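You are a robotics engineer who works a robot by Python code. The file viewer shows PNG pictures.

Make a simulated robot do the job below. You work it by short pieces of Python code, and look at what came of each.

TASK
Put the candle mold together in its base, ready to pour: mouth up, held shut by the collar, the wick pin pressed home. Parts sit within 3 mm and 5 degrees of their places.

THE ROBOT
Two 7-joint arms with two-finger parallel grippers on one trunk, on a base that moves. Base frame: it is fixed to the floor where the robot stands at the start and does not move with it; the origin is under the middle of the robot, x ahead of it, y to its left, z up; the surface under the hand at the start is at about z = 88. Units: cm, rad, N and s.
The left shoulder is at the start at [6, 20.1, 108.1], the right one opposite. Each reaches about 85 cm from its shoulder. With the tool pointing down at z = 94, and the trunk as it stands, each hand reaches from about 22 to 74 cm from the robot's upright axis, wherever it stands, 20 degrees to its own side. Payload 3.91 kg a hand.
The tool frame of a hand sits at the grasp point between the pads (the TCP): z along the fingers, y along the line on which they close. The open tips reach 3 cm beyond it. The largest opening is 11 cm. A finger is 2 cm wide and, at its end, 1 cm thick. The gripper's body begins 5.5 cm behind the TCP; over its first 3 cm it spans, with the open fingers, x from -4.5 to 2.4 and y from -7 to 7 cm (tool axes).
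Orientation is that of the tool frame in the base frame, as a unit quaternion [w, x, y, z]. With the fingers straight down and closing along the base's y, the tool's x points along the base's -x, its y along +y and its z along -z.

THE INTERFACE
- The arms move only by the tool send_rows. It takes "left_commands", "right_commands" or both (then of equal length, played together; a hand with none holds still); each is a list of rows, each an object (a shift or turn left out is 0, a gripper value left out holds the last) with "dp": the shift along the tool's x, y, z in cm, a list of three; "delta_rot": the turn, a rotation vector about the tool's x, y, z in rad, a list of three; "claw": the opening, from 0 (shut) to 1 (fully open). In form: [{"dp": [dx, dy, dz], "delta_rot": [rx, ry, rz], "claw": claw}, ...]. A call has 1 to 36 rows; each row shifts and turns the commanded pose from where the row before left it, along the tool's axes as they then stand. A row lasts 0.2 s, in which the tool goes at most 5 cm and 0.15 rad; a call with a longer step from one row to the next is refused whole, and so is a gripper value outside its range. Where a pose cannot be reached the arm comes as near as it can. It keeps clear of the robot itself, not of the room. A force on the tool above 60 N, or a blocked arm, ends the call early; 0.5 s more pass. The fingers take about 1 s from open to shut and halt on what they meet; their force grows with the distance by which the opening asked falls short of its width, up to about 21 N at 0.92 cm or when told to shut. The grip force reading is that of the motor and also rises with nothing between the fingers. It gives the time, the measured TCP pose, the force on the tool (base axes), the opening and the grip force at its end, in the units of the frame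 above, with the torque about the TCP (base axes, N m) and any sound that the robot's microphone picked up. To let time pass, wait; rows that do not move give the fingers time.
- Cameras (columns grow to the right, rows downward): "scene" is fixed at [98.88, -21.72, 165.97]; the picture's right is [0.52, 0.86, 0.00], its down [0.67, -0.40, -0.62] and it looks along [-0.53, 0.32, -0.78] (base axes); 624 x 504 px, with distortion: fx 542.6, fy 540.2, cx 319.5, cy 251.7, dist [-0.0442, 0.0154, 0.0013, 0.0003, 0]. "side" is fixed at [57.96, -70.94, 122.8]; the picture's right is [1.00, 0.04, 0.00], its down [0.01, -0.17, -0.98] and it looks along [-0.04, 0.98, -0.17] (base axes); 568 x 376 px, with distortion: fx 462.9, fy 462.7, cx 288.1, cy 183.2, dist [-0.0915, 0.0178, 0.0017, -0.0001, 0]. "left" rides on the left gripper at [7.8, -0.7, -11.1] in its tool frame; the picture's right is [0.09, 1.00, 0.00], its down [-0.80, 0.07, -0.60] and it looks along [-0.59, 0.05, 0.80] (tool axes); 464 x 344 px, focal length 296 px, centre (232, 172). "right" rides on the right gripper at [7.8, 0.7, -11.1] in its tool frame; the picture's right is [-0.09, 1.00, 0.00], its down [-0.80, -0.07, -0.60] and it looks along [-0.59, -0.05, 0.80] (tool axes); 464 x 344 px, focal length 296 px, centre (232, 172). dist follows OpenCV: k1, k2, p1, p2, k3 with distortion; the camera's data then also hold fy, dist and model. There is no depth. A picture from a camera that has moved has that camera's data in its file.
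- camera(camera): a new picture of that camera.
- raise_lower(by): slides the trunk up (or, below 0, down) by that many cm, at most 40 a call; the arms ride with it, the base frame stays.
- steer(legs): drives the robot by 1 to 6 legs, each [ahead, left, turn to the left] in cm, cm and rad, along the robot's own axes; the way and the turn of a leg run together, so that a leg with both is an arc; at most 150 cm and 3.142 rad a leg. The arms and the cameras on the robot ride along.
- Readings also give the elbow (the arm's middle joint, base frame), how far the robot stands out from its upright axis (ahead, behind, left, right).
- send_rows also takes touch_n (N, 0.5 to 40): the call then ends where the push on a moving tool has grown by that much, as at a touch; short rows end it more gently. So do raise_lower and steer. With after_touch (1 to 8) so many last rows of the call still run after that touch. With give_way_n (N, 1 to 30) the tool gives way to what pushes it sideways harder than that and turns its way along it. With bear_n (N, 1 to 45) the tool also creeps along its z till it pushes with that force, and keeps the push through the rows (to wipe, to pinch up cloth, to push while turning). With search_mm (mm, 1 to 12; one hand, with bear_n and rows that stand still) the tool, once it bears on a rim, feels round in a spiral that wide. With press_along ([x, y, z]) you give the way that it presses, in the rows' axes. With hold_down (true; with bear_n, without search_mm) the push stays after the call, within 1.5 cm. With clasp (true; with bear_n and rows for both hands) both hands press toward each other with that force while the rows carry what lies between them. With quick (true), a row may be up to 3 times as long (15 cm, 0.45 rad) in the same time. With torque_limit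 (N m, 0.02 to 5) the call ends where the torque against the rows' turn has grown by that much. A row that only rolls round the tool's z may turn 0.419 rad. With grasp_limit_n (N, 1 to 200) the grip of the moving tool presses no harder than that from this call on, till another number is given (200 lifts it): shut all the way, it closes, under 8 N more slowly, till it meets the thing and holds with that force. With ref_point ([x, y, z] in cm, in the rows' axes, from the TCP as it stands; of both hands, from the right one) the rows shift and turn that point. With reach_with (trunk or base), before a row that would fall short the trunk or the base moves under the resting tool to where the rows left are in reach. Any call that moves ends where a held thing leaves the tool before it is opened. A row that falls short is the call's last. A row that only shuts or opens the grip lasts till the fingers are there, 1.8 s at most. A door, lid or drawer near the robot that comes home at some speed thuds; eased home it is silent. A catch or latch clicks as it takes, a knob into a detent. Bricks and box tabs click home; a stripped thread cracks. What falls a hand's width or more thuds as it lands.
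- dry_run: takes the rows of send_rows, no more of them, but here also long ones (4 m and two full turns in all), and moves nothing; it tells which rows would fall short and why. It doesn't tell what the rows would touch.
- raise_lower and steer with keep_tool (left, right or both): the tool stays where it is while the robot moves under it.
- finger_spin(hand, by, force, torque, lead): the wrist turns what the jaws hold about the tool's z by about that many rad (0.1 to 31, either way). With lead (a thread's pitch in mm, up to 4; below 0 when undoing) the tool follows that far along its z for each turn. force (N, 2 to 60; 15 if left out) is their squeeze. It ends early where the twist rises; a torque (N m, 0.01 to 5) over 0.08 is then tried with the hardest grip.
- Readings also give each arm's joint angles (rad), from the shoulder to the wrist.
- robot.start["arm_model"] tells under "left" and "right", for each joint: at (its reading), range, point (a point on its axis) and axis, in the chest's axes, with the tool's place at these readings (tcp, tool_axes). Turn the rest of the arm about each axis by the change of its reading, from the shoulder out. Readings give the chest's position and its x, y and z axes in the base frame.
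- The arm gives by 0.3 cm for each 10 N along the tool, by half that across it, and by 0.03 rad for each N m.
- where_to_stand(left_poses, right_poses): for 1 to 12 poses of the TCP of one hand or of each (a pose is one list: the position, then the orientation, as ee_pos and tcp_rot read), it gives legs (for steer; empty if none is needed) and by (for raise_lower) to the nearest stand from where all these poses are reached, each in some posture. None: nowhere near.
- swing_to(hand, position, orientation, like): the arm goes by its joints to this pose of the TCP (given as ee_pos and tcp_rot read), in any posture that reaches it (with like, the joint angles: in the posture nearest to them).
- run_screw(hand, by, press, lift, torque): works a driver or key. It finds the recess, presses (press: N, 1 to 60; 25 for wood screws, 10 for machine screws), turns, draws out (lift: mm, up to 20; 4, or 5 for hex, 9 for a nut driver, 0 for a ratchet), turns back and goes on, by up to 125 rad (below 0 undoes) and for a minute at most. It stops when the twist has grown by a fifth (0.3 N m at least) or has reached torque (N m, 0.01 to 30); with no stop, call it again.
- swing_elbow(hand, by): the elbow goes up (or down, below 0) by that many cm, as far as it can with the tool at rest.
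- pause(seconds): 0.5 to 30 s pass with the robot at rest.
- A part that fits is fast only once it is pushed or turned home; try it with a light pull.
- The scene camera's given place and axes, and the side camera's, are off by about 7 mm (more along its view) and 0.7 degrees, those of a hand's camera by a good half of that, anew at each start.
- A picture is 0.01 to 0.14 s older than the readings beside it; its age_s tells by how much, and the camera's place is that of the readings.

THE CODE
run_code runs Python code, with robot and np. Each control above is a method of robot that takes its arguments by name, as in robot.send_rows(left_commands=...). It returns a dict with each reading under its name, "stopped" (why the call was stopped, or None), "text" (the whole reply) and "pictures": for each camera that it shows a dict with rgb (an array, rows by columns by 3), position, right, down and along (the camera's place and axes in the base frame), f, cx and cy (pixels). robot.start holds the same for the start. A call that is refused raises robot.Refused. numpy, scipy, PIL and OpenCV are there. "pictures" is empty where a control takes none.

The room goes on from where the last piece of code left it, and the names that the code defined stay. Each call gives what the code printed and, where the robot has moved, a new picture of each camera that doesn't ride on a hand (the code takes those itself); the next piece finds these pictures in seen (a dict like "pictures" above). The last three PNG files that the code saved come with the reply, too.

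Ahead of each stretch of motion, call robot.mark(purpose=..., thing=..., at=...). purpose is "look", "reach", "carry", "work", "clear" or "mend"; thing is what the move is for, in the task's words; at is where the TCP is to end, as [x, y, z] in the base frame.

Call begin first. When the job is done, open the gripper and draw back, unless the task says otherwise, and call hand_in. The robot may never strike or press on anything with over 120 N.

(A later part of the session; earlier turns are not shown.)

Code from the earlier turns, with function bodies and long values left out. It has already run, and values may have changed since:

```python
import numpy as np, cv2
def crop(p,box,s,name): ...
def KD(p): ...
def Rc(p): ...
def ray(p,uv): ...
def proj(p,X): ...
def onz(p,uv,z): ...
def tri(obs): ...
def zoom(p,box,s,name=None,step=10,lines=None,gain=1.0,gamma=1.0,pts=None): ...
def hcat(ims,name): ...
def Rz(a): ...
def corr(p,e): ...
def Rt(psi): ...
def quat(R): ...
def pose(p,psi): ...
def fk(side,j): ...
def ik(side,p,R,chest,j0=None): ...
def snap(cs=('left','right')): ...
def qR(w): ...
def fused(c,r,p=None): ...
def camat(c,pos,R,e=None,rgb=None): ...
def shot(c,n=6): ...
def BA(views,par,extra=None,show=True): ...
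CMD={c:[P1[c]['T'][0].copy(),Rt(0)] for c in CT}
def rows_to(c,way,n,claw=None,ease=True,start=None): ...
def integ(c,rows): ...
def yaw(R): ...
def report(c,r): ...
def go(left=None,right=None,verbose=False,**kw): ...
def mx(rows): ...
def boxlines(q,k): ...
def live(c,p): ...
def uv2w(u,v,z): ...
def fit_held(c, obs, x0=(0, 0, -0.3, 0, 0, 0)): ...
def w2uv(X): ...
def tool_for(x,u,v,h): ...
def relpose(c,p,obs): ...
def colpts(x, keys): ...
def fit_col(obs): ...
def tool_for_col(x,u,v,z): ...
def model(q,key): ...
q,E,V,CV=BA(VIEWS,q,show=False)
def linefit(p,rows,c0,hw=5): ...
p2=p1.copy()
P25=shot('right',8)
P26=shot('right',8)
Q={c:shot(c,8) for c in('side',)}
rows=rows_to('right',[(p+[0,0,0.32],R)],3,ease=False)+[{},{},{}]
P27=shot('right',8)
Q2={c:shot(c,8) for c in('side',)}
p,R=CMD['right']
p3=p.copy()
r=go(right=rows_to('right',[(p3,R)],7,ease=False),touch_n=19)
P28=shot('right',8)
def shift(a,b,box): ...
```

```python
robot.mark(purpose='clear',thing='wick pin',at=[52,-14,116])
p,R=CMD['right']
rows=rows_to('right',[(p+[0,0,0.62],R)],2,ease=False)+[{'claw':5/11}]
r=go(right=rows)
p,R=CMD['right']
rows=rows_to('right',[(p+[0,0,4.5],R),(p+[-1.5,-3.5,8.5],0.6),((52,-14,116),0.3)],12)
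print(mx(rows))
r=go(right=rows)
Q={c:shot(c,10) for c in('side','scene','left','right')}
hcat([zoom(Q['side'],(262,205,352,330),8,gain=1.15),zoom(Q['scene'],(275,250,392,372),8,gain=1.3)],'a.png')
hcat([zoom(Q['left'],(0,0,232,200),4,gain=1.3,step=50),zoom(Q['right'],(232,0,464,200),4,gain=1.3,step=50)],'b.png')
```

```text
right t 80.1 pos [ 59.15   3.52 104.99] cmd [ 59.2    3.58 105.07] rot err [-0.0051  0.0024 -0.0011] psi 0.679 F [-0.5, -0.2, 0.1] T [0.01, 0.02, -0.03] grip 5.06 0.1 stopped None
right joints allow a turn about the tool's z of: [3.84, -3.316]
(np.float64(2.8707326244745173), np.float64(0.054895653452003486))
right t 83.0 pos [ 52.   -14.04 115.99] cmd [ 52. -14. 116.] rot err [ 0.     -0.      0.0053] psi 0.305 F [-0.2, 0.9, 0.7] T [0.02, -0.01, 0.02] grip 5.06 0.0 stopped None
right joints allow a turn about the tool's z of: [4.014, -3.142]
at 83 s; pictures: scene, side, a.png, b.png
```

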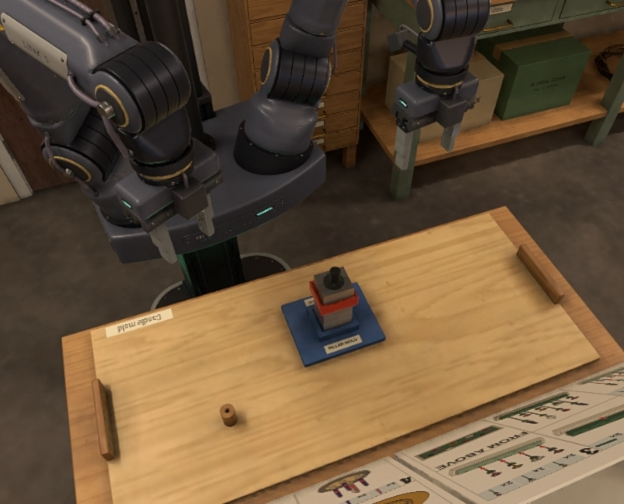

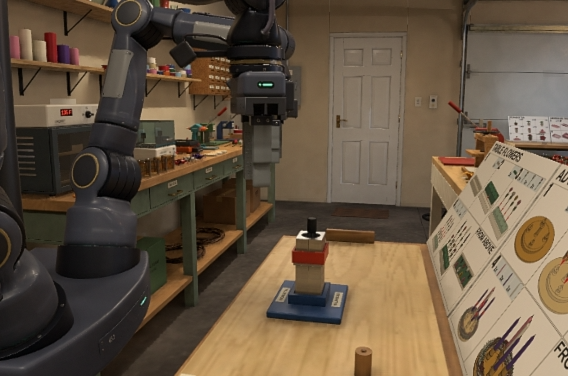

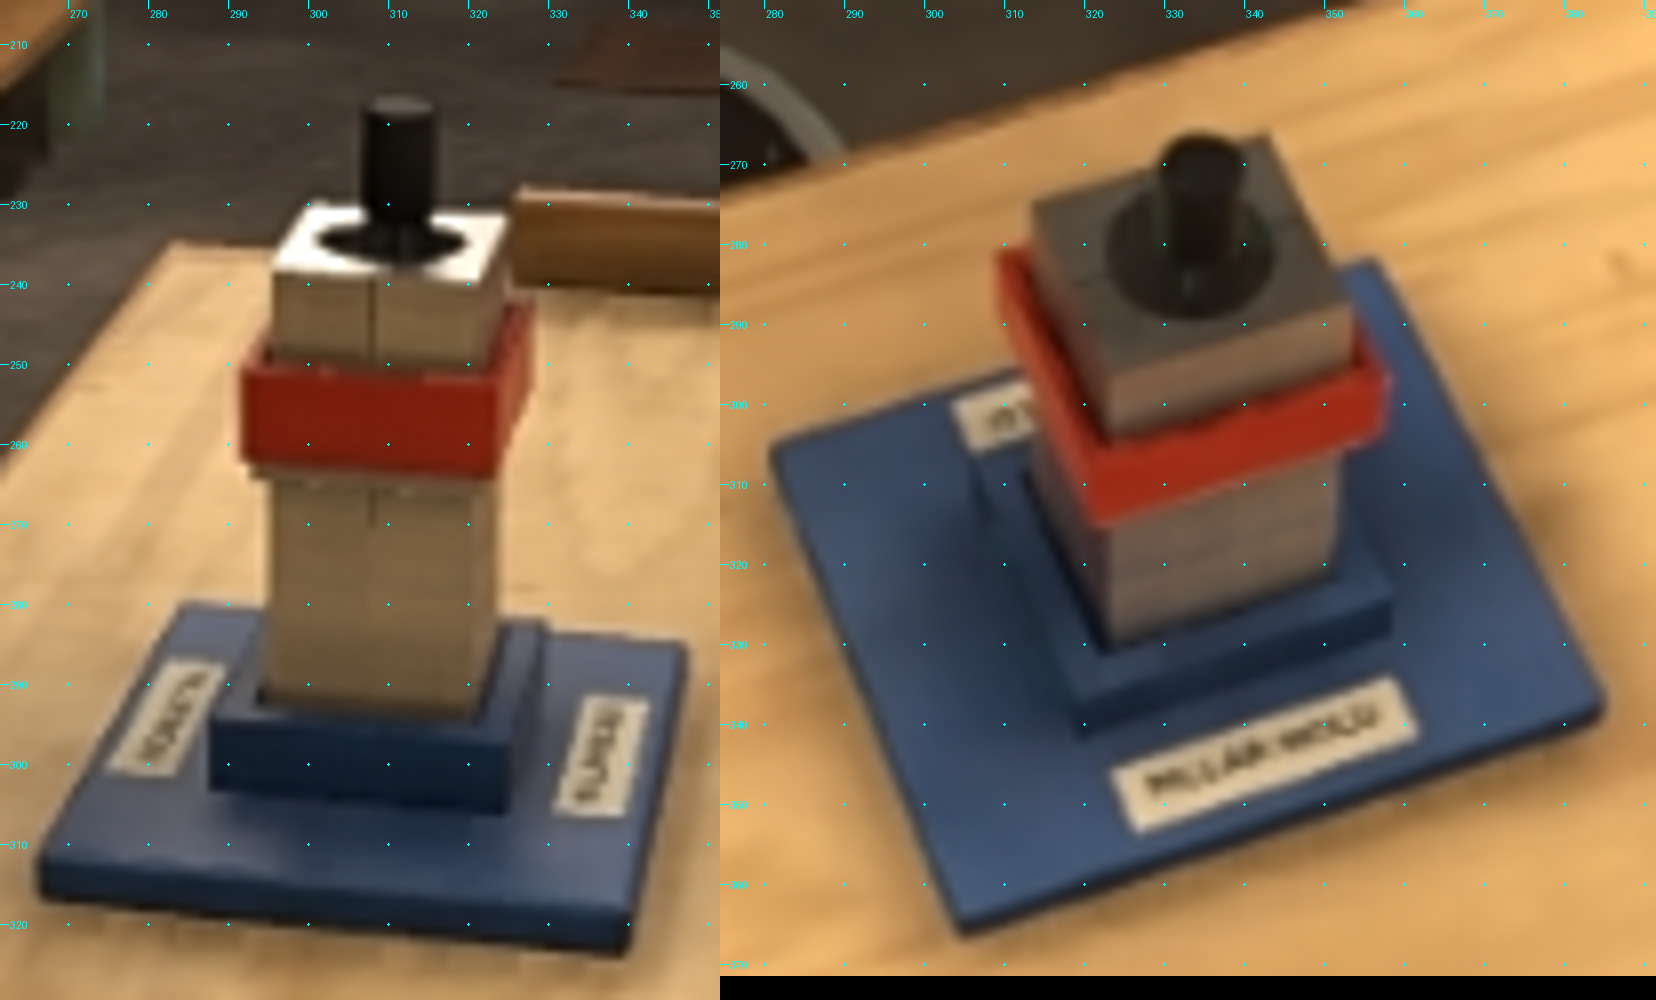

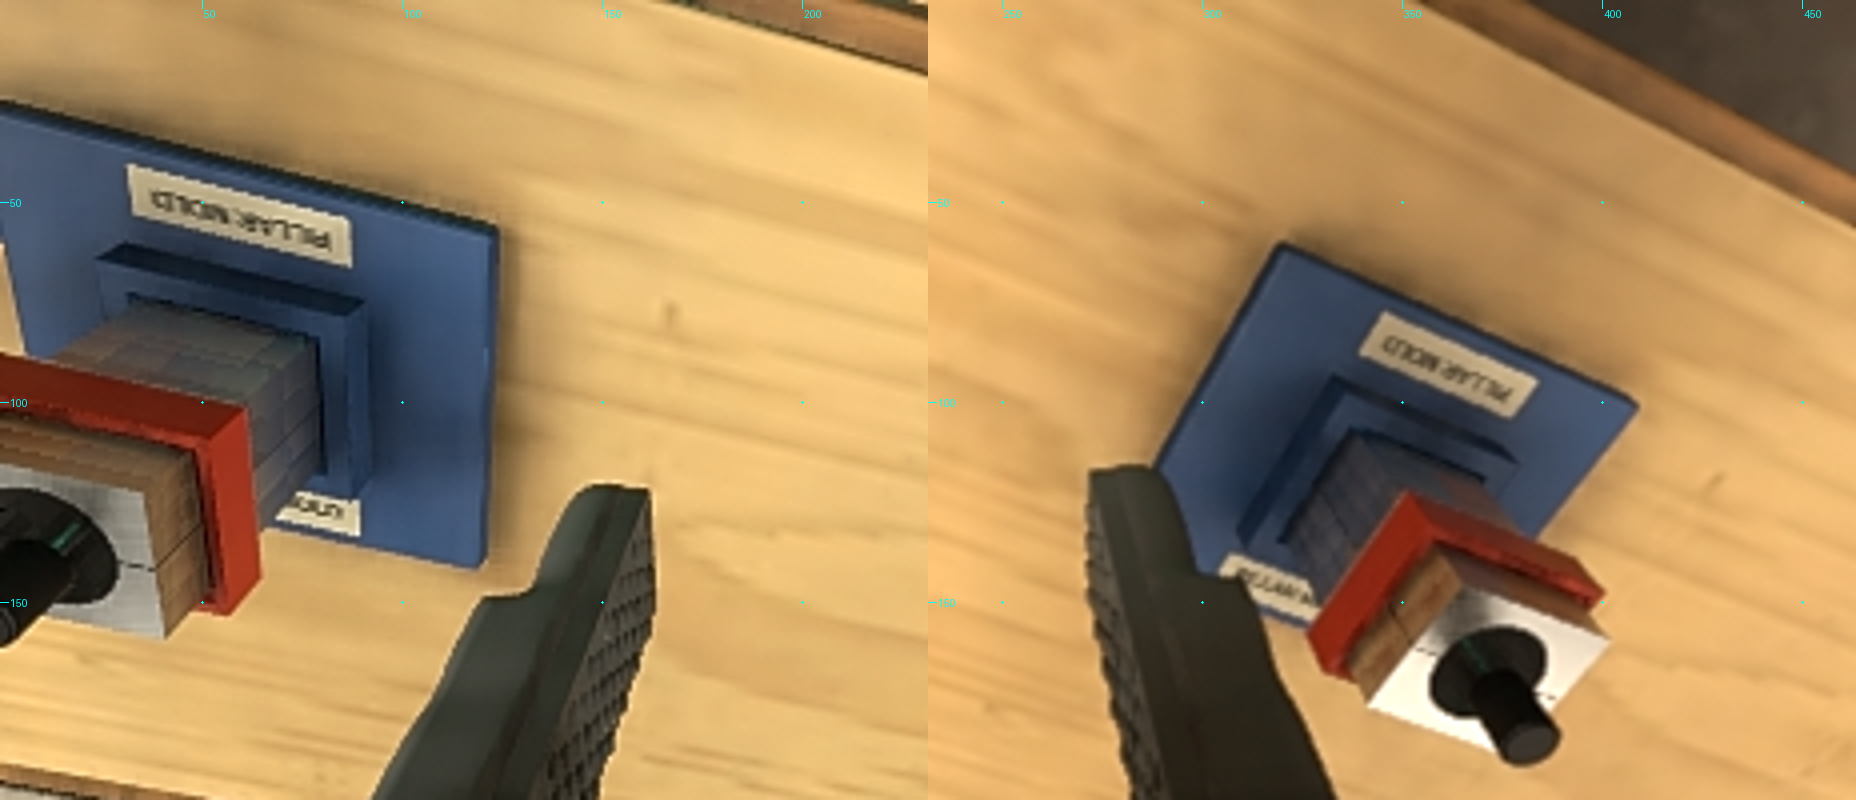

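```python
SD=corr(Q['side'],E['side']);S=corr(Q['scene'],E['scene'])
kt=tri([(SD,(311.5,217.6)),(S,(334.6,270.2))])[0];mo=tri([(SD,(310.5,234.7)),(S,(333.2,280.9))])[0]
print('knob top',np.round(w2uv(kt),2),'mouth',np.round(w2uv(mo),2),'knob top in stand',round(q['kh'],2))
cb=tri([(SD,(323.5,264.5)),(S,(321.3,315.3))])[0];print('collar bottom corner',np.round(w2uv(cb),2),'rib top',round(q['hf']+7.0,2))
```

```text
knob top [[ 0.14  0.1  15.03]] mouth [[-1.000e-02  2.000e-02  1.215e+01]] knob top in stand 14.74
collar bottom corner [[ 2.62 -2.86  8.15]] rib top 8.1
at 83 s; pictures: none, as the robot has not moved
```

Request:
hand_in()

```text
Handed in.
```

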